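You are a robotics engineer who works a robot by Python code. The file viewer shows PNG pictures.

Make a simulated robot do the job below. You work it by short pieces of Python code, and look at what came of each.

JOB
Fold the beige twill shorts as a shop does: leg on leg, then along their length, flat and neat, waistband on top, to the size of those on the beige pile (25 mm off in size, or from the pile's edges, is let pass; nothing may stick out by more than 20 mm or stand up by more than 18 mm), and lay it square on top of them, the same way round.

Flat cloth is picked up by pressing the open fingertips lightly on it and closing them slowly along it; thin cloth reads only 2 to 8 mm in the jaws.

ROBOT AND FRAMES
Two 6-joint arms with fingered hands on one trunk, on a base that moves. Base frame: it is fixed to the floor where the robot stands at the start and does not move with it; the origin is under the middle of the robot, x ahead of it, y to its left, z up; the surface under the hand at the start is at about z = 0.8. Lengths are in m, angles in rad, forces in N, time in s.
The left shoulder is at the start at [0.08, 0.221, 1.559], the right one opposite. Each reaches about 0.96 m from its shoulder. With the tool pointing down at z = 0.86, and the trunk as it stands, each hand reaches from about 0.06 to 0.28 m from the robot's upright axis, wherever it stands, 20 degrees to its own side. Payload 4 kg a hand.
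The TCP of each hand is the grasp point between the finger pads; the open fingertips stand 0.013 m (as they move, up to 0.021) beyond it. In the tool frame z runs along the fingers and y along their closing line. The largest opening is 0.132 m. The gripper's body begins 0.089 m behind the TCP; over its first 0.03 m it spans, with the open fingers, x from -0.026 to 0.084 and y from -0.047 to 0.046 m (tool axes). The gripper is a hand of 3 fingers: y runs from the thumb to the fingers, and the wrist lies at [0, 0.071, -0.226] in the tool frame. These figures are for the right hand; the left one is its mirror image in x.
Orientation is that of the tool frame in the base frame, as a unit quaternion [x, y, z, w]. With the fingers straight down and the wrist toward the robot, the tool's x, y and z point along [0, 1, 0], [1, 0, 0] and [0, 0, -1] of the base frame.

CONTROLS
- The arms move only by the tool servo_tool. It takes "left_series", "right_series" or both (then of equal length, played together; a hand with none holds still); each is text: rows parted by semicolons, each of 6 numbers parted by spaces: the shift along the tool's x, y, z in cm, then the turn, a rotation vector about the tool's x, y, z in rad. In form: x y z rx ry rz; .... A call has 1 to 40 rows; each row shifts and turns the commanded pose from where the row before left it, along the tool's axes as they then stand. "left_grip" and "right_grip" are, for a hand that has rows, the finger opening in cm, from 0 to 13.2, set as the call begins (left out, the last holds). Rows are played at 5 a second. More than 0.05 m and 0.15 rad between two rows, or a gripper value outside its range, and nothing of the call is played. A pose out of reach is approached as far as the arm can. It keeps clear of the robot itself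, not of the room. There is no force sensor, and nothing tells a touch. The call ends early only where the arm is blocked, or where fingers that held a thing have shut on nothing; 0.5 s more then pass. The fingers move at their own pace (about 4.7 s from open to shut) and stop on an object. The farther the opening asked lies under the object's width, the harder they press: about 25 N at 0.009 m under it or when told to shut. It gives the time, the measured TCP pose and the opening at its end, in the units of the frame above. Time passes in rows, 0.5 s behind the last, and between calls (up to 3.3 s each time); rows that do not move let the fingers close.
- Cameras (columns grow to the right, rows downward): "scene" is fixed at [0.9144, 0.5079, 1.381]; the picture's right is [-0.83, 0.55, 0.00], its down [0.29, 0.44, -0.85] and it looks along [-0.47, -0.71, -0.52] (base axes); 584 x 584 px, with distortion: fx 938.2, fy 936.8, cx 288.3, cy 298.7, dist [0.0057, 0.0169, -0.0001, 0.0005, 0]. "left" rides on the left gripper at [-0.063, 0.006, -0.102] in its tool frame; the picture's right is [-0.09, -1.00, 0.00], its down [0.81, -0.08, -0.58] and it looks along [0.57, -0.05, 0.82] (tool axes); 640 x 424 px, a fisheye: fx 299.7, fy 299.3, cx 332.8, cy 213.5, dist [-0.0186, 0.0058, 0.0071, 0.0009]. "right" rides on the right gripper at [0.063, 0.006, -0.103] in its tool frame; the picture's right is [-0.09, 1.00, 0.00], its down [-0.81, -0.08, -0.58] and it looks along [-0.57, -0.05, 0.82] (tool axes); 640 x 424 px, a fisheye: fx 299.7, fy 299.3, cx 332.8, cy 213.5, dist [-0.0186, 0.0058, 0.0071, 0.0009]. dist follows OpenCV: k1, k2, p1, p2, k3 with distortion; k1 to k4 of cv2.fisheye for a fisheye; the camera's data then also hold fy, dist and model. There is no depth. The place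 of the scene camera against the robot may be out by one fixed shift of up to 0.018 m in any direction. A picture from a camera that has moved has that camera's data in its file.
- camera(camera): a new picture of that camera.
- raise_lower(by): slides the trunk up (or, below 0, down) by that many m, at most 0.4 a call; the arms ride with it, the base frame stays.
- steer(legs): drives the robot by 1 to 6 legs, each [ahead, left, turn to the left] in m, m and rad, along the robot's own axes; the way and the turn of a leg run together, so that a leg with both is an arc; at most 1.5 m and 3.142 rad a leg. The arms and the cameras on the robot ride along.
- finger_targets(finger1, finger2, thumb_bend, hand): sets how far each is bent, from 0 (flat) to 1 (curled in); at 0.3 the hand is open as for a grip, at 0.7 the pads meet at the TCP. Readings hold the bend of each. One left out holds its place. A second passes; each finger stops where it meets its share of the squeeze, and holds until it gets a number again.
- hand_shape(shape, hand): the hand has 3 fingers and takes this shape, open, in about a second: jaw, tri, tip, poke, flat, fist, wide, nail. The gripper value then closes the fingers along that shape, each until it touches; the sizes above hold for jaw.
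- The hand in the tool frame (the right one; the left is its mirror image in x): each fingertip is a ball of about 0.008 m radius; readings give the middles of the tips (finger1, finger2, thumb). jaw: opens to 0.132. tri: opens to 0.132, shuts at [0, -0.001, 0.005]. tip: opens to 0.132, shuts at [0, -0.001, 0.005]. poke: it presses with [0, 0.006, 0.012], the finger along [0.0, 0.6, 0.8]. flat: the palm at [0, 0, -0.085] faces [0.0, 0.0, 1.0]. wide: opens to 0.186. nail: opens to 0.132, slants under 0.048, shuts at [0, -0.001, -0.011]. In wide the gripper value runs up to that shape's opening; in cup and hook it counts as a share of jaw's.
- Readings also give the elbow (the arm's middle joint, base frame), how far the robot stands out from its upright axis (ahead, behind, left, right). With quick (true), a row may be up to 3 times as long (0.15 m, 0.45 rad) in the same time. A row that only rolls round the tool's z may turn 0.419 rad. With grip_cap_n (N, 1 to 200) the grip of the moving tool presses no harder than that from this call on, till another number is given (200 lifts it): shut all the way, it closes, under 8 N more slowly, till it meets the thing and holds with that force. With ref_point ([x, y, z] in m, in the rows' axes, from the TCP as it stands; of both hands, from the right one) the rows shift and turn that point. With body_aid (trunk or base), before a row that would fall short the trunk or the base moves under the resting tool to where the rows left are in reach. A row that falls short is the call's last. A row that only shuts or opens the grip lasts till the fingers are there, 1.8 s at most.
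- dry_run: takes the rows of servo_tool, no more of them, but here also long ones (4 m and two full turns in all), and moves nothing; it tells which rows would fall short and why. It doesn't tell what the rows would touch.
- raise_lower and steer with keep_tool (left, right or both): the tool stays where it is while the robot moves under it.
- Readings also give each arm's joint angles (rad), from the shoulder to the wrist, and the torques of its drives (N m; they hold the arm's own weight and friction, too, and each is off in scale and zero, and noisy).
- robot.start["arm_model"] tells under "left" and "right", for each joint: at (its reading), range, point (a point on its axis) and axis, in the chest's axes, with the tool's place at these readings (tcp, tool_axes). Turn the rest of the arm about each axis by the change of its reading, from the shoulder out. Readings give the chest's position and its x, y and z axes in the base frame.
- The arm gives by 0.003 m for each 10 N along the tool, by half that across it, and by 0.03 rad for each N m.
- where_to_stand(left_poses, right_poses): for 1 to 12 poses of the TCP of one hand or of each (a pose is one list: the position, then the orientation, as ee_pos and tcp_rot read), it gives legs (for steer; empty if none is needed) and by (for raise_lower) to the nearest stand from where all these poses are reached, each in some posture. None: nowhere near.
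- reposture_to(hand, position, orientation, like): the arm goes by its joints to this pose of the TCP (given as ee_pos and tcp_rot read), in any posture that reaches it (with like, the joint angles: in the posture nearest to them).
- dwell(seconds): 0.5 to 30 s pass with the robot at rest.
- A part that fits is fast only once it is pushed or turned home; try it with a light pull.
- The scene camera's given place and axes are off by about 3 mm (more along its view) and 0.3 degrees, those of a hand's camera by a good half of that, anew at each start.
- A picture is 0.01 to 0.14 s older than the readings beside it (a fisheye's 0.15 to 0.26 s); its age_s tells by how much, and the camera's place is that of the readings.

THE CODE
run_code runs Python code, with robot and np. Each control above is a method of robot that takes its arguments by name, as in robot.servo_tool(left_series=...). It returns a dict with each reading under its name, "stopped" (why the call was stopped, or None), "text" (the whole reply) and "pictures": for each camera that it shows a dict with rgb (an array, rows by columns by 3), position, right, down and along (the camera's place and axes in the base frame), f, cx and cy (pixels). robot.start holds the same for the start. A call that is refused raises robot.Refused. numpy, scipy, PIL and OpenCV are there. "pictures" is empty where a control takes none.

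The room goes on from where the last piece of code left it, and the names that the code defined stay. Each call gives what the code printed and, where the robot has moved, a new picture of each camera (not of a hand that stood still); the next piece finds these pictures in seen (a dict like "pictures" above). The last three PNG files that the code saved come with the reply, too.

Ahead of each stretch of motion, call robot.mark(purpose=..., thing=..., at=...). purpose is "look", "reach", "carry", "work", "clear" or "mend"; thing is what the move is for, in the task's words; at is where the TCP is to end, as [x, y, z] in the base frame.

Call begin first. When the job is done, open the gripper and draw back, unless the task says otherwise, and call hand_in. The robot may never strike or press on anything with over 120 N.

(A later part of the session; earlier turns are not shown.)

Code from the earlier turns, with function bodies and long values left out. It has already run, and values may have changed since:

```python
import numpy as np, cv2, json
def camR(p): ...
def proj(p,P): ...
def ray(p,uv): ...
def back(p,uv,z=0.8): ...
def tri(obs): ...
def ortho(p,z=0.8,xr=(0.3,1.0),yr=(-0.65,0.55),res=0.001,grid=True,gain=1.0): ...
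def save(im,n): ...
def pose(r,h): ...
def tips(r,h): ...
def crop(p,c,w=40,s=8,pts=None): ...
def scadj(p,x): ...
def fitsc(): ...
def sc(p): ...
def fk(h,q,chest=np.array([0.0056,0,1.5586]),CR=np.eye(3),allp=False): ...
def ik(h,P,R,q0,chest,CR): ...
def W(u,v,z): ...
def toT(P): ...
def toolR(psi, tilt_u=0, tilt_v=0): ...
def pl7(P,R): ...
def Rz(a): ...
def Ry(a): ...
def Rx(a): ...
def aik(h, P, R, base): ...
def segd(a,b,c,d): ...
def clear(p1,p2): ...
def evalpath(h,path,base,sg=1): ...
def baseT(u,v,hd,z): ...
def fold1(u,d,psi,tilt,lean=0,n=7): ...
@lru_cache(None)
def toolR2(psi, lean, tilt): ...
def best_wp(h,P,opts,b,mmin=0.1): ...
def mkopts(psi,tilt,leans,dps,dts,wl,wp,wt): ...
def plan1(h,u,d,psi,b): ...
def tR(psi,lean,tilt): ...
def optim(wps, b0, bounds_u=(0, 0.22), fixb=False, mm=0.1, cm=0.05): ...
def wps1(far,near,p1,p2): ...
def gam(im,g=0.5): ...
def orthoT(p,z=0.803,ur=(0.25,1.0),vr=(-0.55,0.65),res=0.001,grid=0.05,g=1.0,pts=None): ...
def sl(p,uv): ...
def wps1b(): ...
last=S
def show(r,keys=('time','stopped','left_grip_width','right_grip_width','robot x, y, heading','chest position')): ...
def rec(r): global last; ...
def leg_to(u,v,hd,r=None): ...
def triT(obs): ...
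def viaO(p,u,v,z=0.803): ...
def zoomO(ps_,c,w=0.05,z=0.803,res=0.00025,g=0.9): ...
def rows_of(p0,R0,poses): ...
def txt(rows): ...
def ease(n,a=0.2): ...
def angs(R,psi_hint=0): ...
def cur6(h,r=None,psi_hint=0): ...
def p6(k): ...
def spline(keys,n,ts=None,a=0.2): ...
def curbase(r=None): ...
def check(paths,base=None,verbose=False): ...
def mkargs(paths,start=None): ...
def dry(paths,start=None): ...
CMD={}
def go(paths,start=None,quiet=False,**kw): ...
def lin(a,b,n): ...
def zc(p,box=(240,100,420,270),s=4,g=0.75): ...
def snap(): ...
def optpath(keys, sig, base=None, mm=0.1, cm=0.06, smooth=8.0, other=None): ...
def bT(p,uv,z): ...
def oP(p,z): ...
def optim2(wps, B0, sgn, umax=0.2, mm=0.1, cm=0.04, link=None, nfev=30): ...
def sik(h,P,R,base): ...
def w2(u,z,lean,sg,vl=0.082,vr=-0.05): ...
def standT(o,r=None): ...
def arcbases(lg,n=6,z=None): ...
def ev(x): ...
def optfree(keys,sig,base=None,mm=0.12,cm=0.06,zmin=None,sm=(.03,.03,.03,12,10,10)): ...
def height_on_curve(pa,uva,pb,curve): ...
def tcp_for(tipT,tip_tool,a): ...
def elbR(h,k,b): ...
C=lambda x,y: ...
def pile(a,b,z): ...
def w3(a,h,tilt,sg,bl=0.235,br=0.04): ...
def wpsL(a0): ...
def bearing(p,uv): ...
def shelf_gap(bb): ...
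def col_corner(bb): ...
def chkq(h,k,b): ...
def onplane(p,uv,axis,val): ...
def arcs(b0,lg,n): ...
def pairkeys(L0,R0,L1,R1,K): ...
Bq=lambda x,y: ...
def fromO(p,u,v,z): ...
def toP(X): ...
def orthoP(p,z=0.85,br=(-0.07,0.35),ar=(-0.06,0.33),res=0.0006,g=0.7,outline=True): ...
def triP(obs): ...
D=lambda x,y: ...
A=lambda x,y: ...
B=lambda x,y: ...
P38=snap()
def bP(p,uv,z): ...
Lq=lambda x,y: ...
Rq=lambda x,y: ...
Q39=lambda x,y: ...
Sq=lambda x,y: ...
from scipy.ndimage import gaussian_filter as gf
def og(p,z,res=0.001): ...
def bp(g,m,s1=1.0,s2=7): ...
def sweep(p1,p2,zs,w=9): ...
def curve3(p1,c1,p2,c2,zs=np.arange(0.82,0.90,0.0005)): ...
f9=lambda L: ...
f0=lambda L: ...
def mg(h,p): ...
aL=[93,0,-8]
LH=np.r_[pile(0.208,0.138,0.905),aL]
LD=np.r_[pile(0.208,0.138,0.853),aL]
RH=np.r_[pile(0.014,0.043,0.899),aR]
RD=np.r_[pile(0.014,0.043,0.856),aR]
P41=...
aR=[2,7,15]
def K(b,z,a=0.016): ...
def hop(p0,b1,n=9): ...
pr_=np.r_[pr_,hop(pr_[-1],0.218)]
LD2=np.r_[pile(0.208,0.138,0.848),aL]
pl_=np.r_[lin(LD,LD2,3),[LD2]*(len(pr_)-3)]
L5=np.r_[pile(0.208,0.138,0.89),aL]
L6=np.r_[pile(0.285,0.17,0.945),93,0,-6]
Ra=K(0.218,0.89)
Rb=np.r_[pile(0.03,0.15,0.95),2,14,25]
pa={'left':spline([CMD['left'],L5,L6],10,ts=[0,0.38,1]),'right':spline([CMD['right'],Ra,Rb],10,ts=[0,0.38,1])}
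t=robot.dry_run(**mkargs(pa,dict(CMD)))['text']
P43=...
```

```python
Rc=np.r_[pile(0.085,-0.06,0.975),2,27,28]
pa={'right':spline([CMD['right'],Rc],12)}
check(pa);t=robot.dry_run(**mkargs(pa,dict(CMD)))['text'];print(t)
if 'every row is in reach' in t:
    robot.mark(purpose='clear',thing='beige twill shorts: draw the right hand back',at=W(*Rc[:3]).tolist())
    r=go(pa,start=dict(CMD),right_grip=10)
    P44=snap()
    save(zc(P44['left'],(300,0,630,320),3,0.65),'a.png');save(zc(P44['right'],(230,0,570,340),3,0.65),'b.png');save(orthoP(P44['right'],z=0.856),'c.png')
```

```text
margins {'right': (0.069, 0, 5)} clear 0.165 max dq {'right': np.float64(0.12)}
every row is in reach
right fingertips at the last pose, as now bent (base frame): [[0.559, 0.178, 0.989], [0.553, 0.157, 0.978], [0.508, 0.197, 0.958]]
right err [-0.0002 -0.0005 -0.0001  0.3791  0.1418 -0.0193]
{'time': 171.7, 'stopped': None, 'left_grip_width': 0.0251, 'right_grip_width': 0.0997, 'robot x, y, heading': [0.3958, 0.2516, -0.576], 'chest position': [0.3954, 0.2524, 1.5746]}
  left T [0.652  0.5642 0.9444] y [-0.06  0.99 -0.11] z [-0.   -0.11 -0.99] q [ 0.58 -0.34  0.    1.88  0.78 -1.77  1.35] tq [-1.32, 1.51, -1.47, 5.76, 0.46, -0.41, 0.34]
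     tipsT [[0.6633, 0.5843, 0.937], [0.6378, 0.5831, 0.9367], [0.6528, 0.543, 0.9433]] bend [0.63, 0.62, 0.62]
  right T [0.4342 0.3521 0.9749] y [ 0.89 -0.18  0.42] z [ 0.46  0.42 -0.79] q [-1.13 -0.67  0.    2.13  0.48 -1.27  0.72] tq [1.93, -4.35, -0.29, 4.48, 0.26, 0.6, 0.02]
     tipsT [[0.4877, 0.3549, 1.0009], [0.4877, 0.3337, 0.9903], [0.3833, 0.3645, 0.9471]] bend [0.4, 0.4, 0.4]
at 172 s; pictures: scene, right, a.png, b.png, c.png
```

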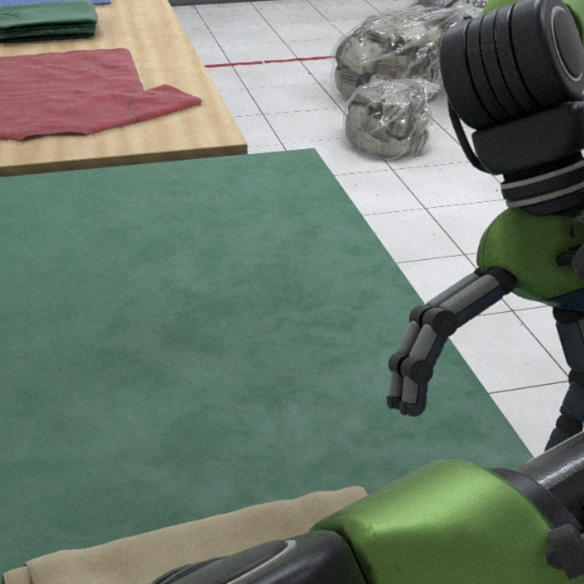

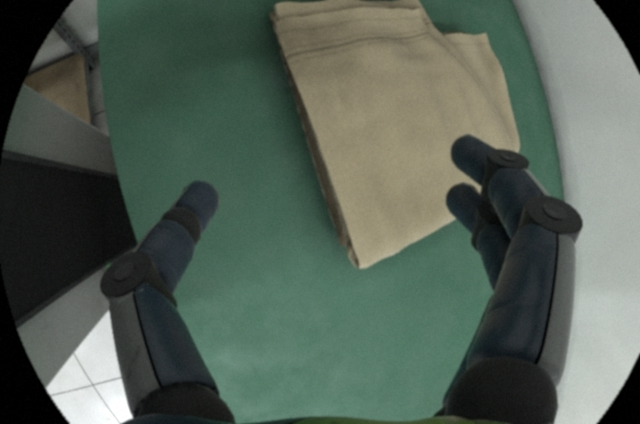

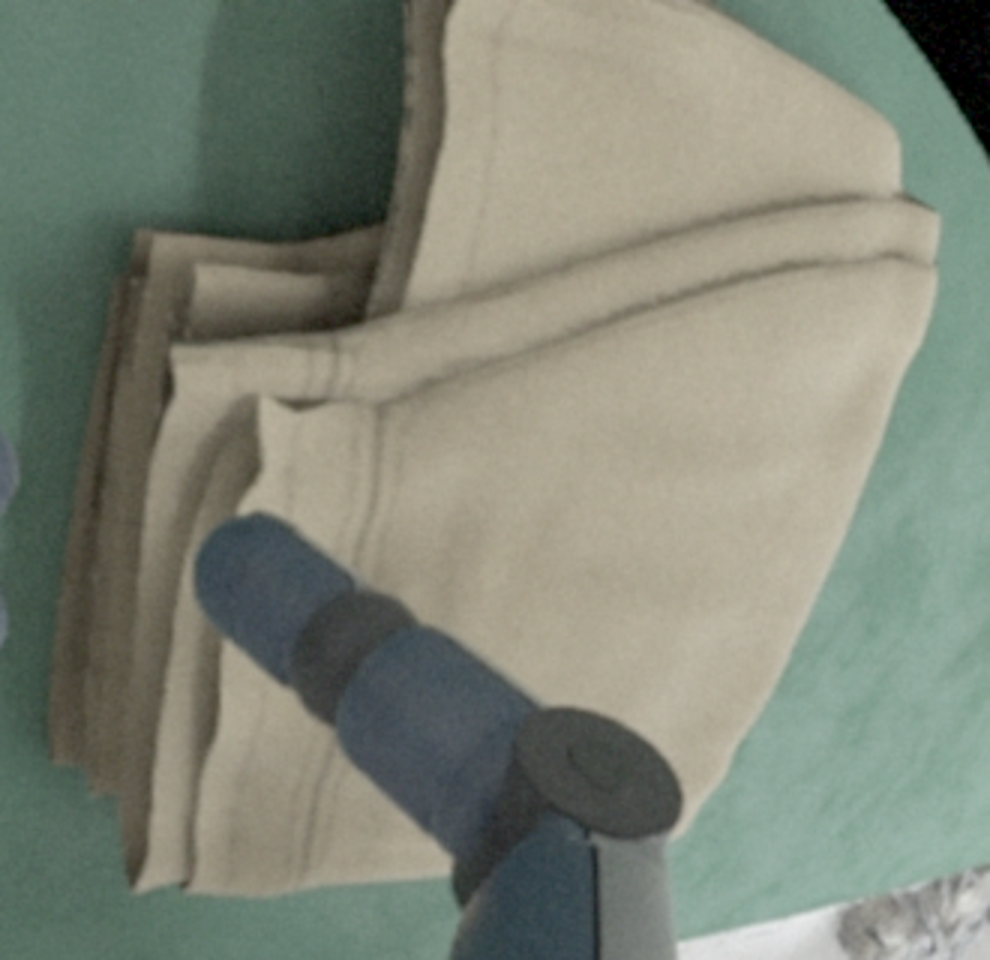

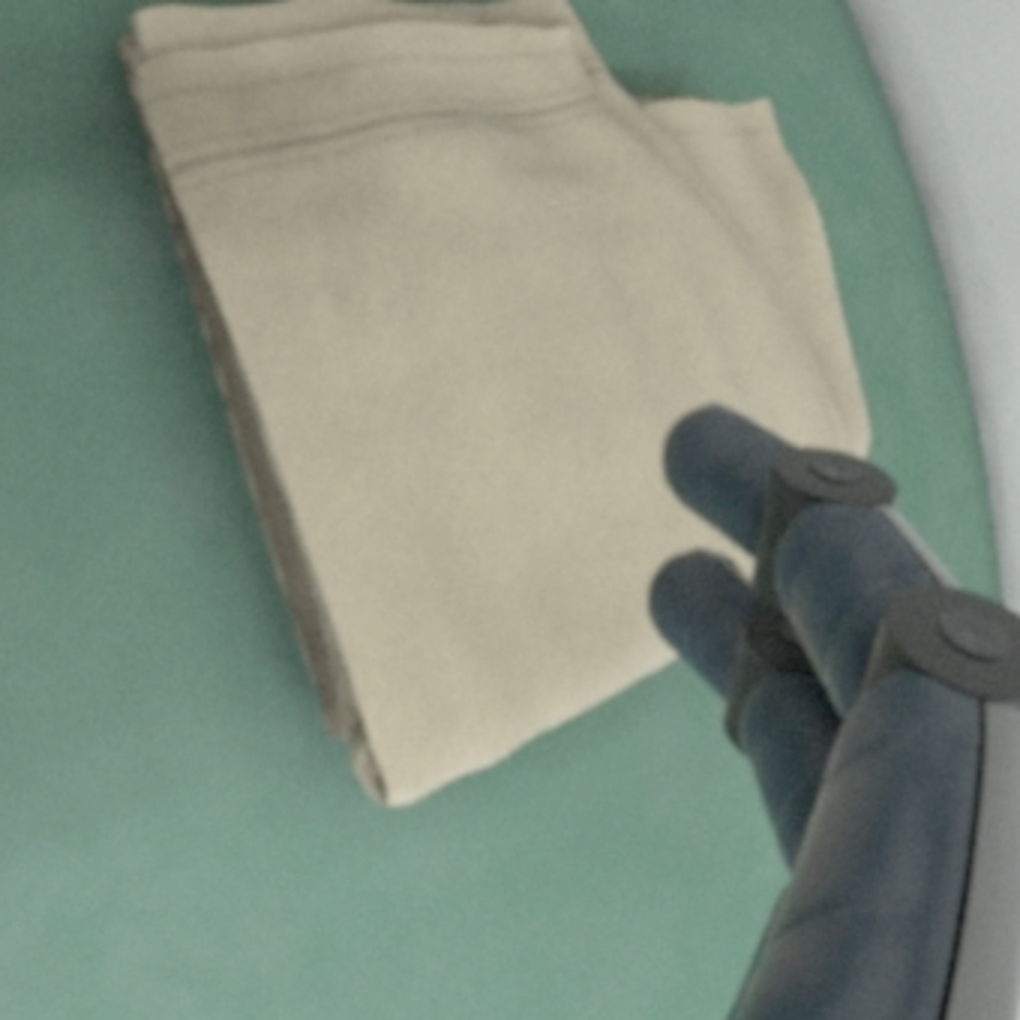

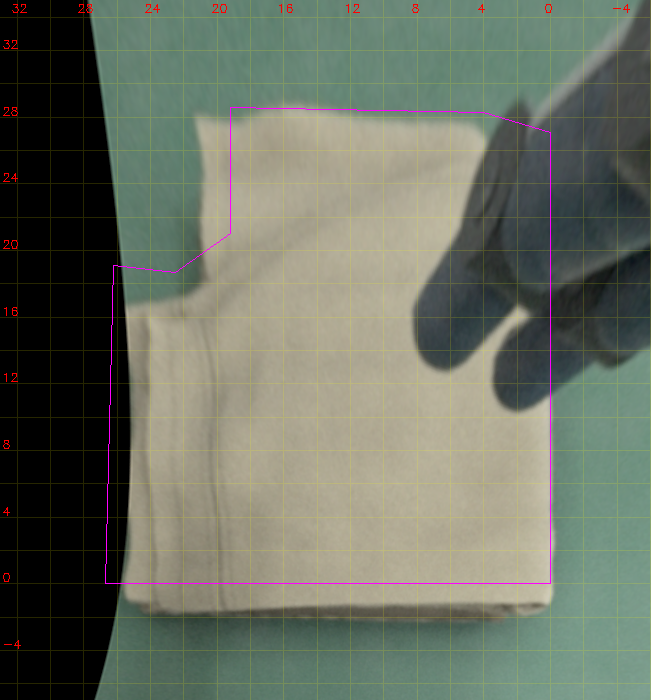

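```python
pl,pr,ps=P44['left'],P44['right'],P44['scene']
Lq=lambda x,y:(300+(x-1)/3,(y-1)/3);Rq=lambda x,y:(230+(x-1)/3,(y-1)/3)
print('inner waist corner',triP([(pl,Lq(137,890)),(pr,Rq(135,14))]))
print('outer waist corner',triP([(pl,Lq(187,887)),(pr,Rq(140,62))]))
print('seam centre',triP([(pl,Lq(303,893)),(pr,Rq(174,172))]))
print('upper tube corner',triP([(pl,Lq(262,397)),(pr,Rq(568,27))]))
print('seam side',triP([(pl,Lq(377,405)),(pr,Rq(597,95))]))
print('fold centre',triP([(ps,(364,488)),(pr,Rq(395,805))]))
print('leg corner',triP([(pl,Lq(897,135)),(pr,Rq(871,440))]))
print('top layer');curve3(pl,[Lq(*q) for q in [(195,830),(203,770),(218,720),(222,620),(243,505),(262,470),(260,430),(262,400)]],pr,[Rq(*q) for q in [(140,62),(200,50),(270,38),(340,27),(420,22),(490,22),(540,25),(568,27)]])
print('seam');curve3(pl,[Lq(*q) for q in [(303,850),(315,780),(350,560),(368,500),(377,440)]],pr,[Rq(*q) for q in [(174,172),(240,155),(320,137),(400,118),(460,113),(520,113),(560,106),(597,95)]])
print('fold silhouette L vs R');curve3(pl,[Lq(*q) for q in [(690,825),(725,775),(780,680),(830,565),(870,460),(900,380)]],P43['right'],[(125,268),(240,246),(300,231),(388,208),(400,200)])
Z,S_=sweep(P44['left'],P44['right'],np.arange(0.835,0.89,0.001))
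print('     a:',' '.join(f'{0.29-j*0.001:5.2f}' for j in range(20,300,20)))
for i in range(20,340,20): print(f'b={0.32-i*0.001:5.2f}',' '.join((f'{Z[i,j]*1000:5.0f}' if S_[i,j]>0.55 else '    .') for j in range(20,300,20)))
save(zc(P44['right'],(260,0,440,70),7,0.6),'a.png')
```

```text
inner waist corner (array([-0.0094,  0.2484,  0.8583]), array([0.0033, 0.0033]))
outer waist corner (array([-0.0116,  0.2308,  0.8564]), array([0.004, 0.004]))
seam centre (array([-0.0136,  0.1893,  0.8608]), array([0.0048, 0.0048]))
upper tube corner (array([0.1638, 0.2397, 0.8547]), array([0.0032, 0.0032]))
seam side (array([0.1647, 0.2092, 0.8536]), array([0.0026, 0.0026]))
fold centre (array([-0.0064, -0.0052,  0.8559]), array([0.0057, 0.0057]))
leg corner (array([0.2848, 0.0427, 0.8506]), array([0.0007, 0.0007]))
top layer
[0.0306 0.2334 0.8645] 0.4
[0.0565 0.2355 0.8645] 0.23
[0.0774 0.2353 0.8665] 0.14
[0.107  0.2384 0.8615] 0.24
[0.1396 0.2386 0.8605] 0.21
[0.1505 0.2367 0.8635] 0.1
[0.1585 0.2372 0.8585] 2.43
[0.1647 0.2369 0.855 ] 5.13
seam
[0.0189 0.1948 0.865 ] 0.25
[0.0505 0.1988 0.864 ] 0.24
[0.1223 0.2039 0.8545] 0.23
[0.1422 0.2054 0.8585] 0.15
[0.1586 0.2071 0.8585] 1.94
fold silhouette L vs R
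[0.0065 0.0038 0.862 ] 1.53
[0.0364 0.0026 0.8625] 0.79
[ 0.0842 -0.0007  0.86  ] 0.5
[ 0.1346 -0.0016  0.8555] 0.47
[ 0.1774 -0.0018  0.8525] 1.45
[ 0.2091 -0.0017  0.852 ] 0.22
     a:  0.27  0.25  0.23  0.21  0.19  0.17  0.15  0.13  0.11  0.09  0.07  0.05  0.03  0.01
b= 0.30     .     .     .     .     .     .     .     .     .     .     .     .     .     .
b= 0.28     .     .     .     .     .     .     .     .     .     .     .     .     .     .
b= 0.26     .     .     .     .   854     .     .     .     .   855   854     .     .     .
b= 0.24     .     .     .     .     .     .     .     .     .   854   866     .     .     .
b= 0.22     .     .     .     .     .     .     .     .     .   865   865     .     .     .
b= 0.20     .     .     .     .   856   848     .     .     .     .   863     .     .     .
b= 0.18     .     .     .     .   856     .   861   886   865   865     .     .     .     .
b= 0.16     .     .     .     .     .     .     .     .   865   865     .     .     .     .
b= 0.14     .     .     .     .   859   861   863     .   890     .     .     .     .     .
b= 0.12     .     .     .     .   864   863   864     .   865     .     .     .     .     .
b= 0.10     .     .     .     .     .     .   840     .     .     .     .     .     .   855
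b= 0.08     .     .   864     .     .     .     .     .     .     .     .     .     .   861
b= 0.06     .     .   864   866     .     .     .     .     .     .     .     .   860   861
b= 0.04     .     .   864   865   866     .     .     .     .     .     .     .   860   861
b= 0.02     .     .   865   865   866     .     .     .     .     .     .     .     .     .
b= 0.00     .     .   846     .     .     .     .     .     .     .     .     .     .     .
at 172 s; pictures: a.png
```

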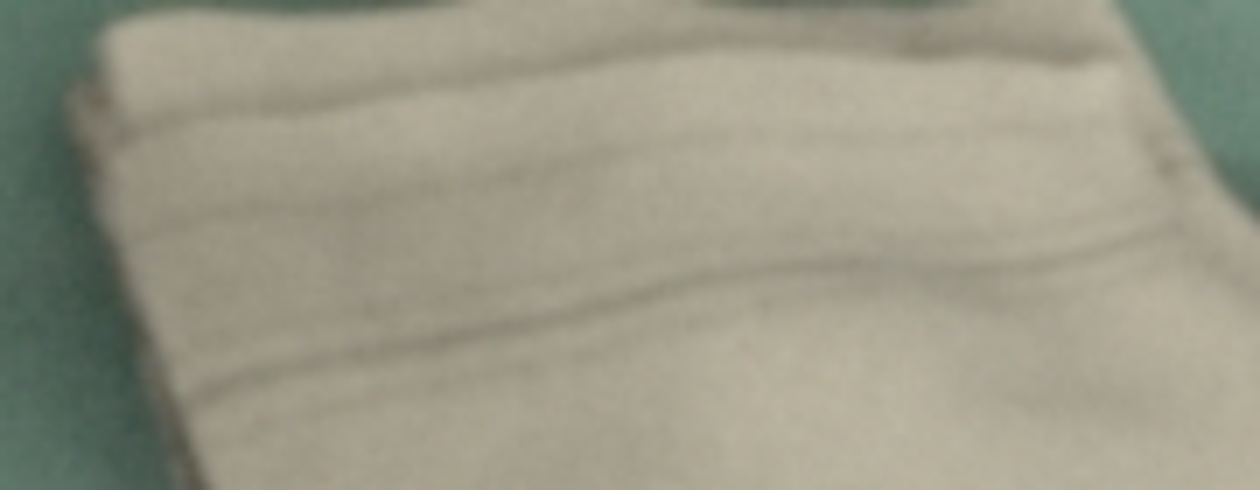

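```python
save(zc(P44['left'],(390,0,480,120),8,0.5),'a.png');save(zc(P41['left'],(310,0,400,120),8,0.5),'b.png');save(zc(P38['left'],(160,40,300,180),7,0.5),'c.png')
Z41=lambda x,y:(120+(x-.5)/2,(y-.5)/2)
print('strip');curve3(P41['left'],[Z41(455,10),Z41(450,60),Z41(444,120)],P44['left'],[Lq(*q) for q in [(410,0),(406,90),(398,170),(383,240),(367,320)]],zs=np.arange(0.80,0.88,0.0005))
print('top hem');curve3(P41['left'],[Z41(489,10),Z41(484,60),Z41(478,120)],P44['left'],[Lq(*q) for q in [(455,0),(443,50),(445,110),(428,190),(405,305)]],zs=np.arange(0.80,0.88,0.0005))
print('pile low waist corner',triP([(P41['left'],Z41(186,80)),(P44['left'],Lq(150,232))]),'top',triP([(P41['left'],Z41(218,100)),(P44['left'],Lq(197,266))]))
```

```text
strip
[0.2107 0.208  0.8405] 0.09
[0.2007 0.2079 0.84  ] 0.28
[0.1888 0.2075 0.839 ] 0.12
top hem
[0.2105 0.2044 0.8515] 0.17
[0.2014 0.204  0.8505] 0.18
[0.1905 0.2035 0.8495] 1.02
pile low waist corner (array([0.1954, 0.2611, 0.8183]), array([0.0003, 0.0003])) top (array([0.191 , 0.2513, 0.8329]), array([0.0003, 0.0003]))
at 172 s; pictures: a.png, b.png, c.png
```

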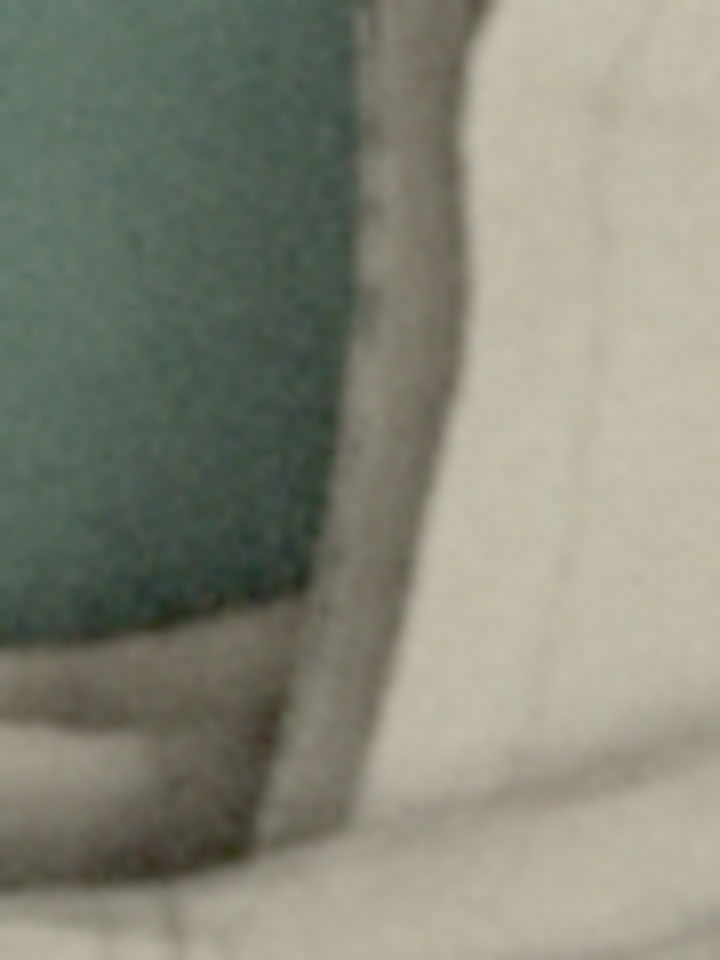

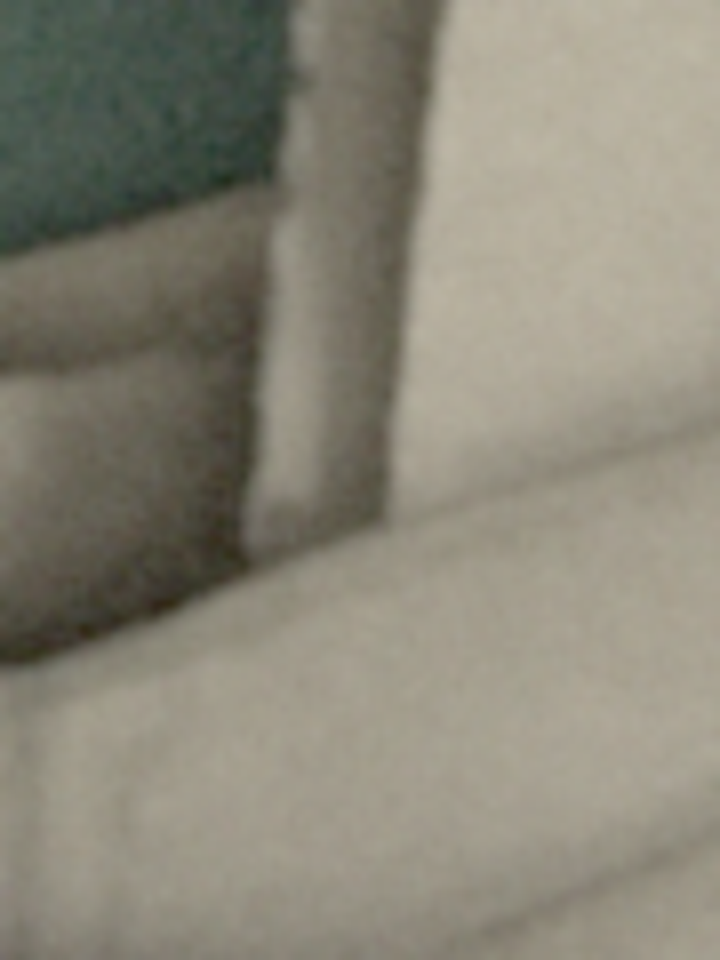

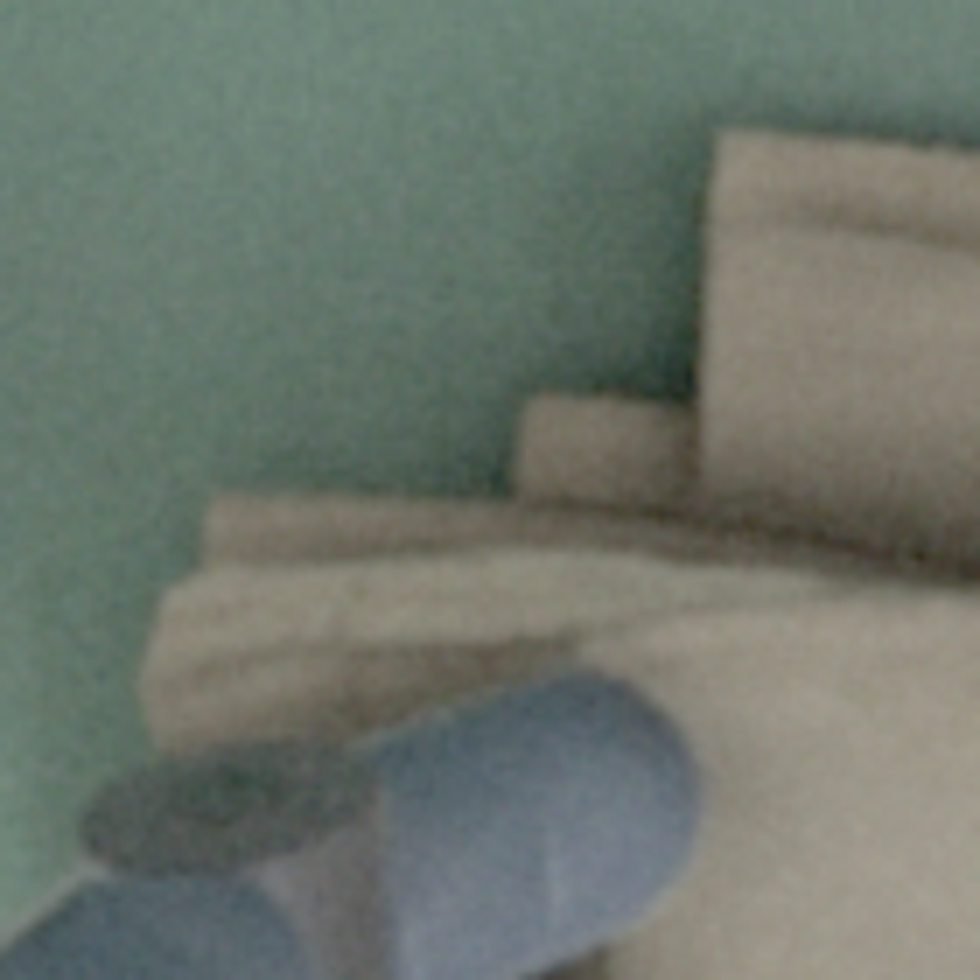

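```python
L7=np.r_[pile(0.30,0.09,1.01),93,18,0]
pa={'left':spline([CMD['left'],L7],10)}
check(pa);t=robot.dry_run(**mkargs(pa,dict(CMD)))['text'];print(t)
if 'every row is in reach' in t:
    robot.mark(purpose='clear',thing='beige twill shorts: draw the left hand back',at=W(*L7[:3]).tolist())
    r=go(pa,start=dict(CMD),left_grip=9)
    P45=snap()
    save(orthoP(P45['left'],z=0.858),'a.png');save(orthoP(P45['right'],z=0.858),'b.png')
    d=np.abs(P45['right']['rgb'].astype(float)-P44['right']['rgb'].astype(float)).mean(-1);print('change',gf(d,3)[0:270,270:520].max())
```

```text
margins {'left': (0.047, 9, 8)} clear 0.136 max dq {'left': np.float64(0.08)}
left hand would fall short: row 4, 5, 6, 7, 8, 9, 10 (row 4: the arm would meet the robot's body; short by 0.01 m and 0.035 rad; the last pose is in reach with the trunk moved by -0.65 m; with body_aid the robot looks for a place from which the rows are in reach)
left fingertips at the last pose, as now bent (base frame): [[0.753, 0.358, 1.008], [0.732, 0.365, 1.0], [0.73, 0.322, 1.006]]
at 172 s; pictures: scene
```

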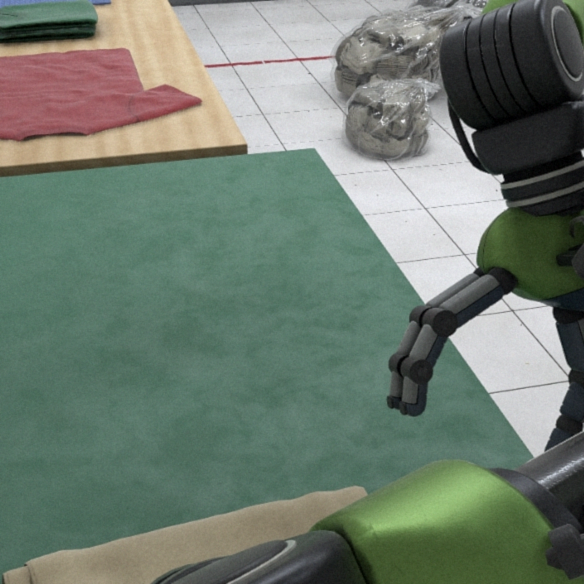

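```python
for L7 in (np.r_[pile(0.32,0.20,1.02),93,4,10],np.r_[pile(0.30,0.22,1.02),93,0,10]):
    pa={'left':spline([CMD['left'],L7],9)}
    check(pa);t=robot.dry_run(**mkargs(pa,dict(CMD)))['text'];print(t)
    if 'every row is in reach' in t: break
if 'every row is in reach' in t:
    robot.mark(purpose='clear',thing='beige twill shorts: draw the left hand back',at=W(*L7[:3]).tolist())
    r=go(pa,start=dict(CMD),left_grip=7)
    P45=snap()
    save(orthoP(P45['left'],z=0.858),'a.png');save(orthoP(P45['right'],z=0.858),'b.png')
    d=np.abs(P45['right']['rgb'].astype(float)-P44['right']['rgb'].astype(float)).mean(-1);print('change',gf(d,3)[0:270,270:520].max())
```

```text
margins {'left': (0.193, 8, 5)} clear 0.166 max dq {'left': np.float64(0.04)}
every row is in reach
left fingertips at the last pose, as now bent (base frame): [[0.864, 0.346, 1.018], [0.841, 0.354, 1.017], [0.841, 0.311, 1.012]]
left err [-0.0012  0.0006 -0.0004  0.0682 -0.2179 -0.4292]
{'time': 174.8, 'stopped': None, 'left_grip_width': 0.0693, 'right_grip_width': 0.0997, 'robot x, y, heading': [0.3958, 0.2516, -0.576], 'chest position': [0.3954, 0.2525, 1.5746]}
  left T [0.6799 0.6021 1.0196] y [-0.05  0.99  0.16] z [ 0.07  0.17 -0.98] q [ 0.48 -0.32  0.    2.14  0.56 -1.82  1.48] tq [-1.44, 3.33, -1.94, 4.78, 0.22, -0.04, 0.27]
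     tipsT [[0.6901, 0.6455, 1.0225], [0.6666, 0.6434, 1.0207], [0.6822, 0.559, 1.009]] bend [0.49, 0.49, 0.49]
  right T [0.4342 0.3522 0.9748] y [ 0.89 -0.18  0.42] z [ 0.45  0.42 -0.79] q [-1.13 -0.67  0.    2.13  0.48 -1.27  0.71] tq [2.3, -4.71, -0.5, 4.98, 0.33, 0.44, -0.04]
     tipsT [[0.4877, 0.3549, 1.0007], [0.4877, 0.3337, 0.99], [0.3832, 0.3647, 0.9472]] bend [0.4, 0.4, 0.4]
change 19.90452433143557
at 175 s; pictures: scene, left, a.png, b.png
```

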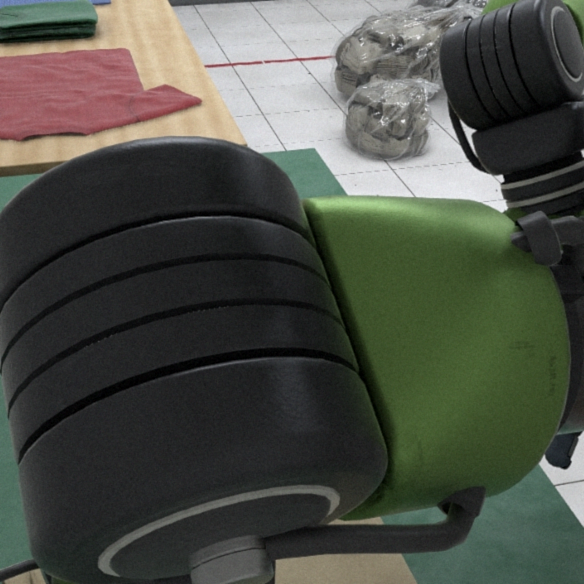

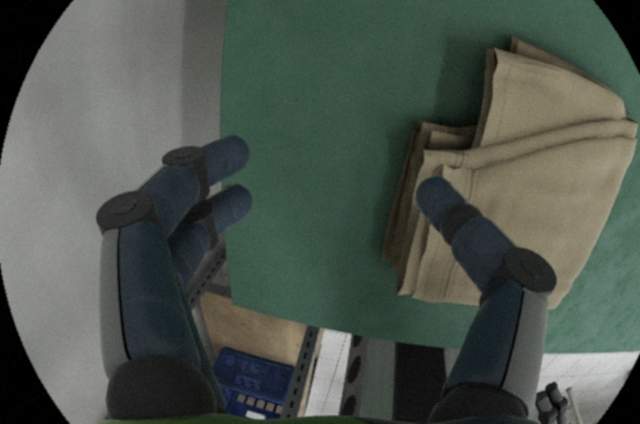

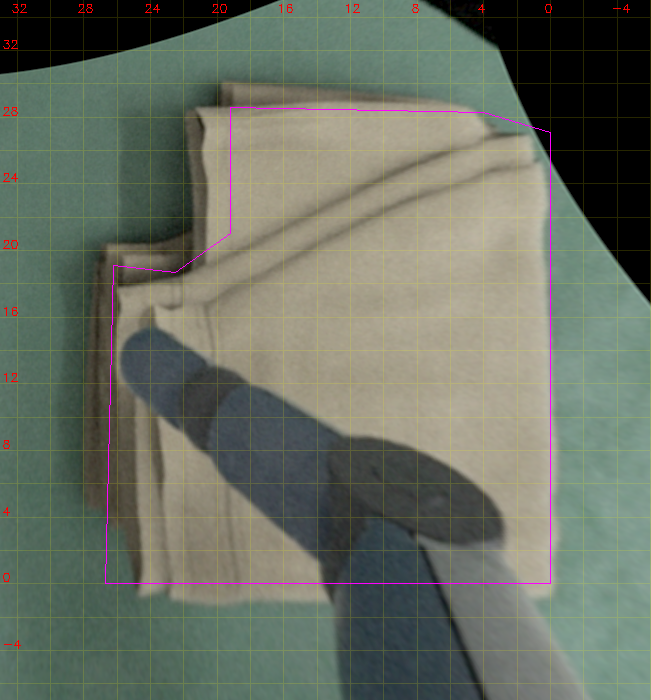

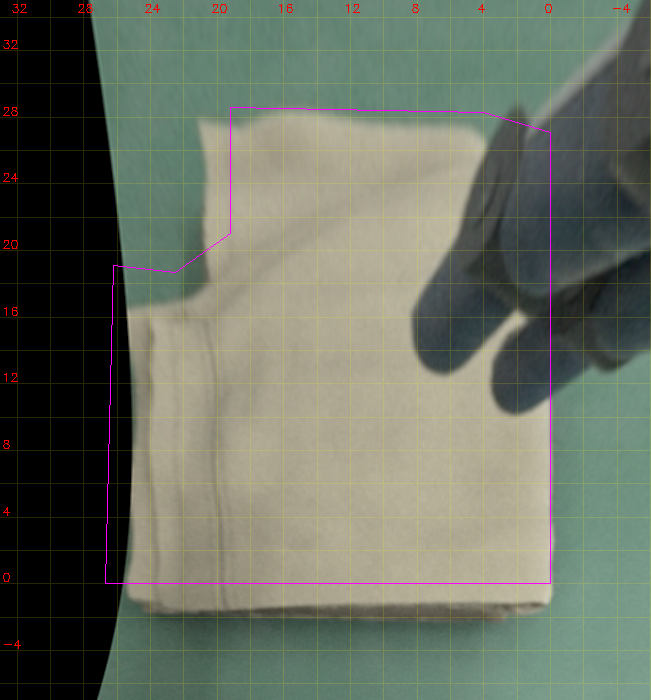

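Request:
hand_in()

```text
Handed in.
```

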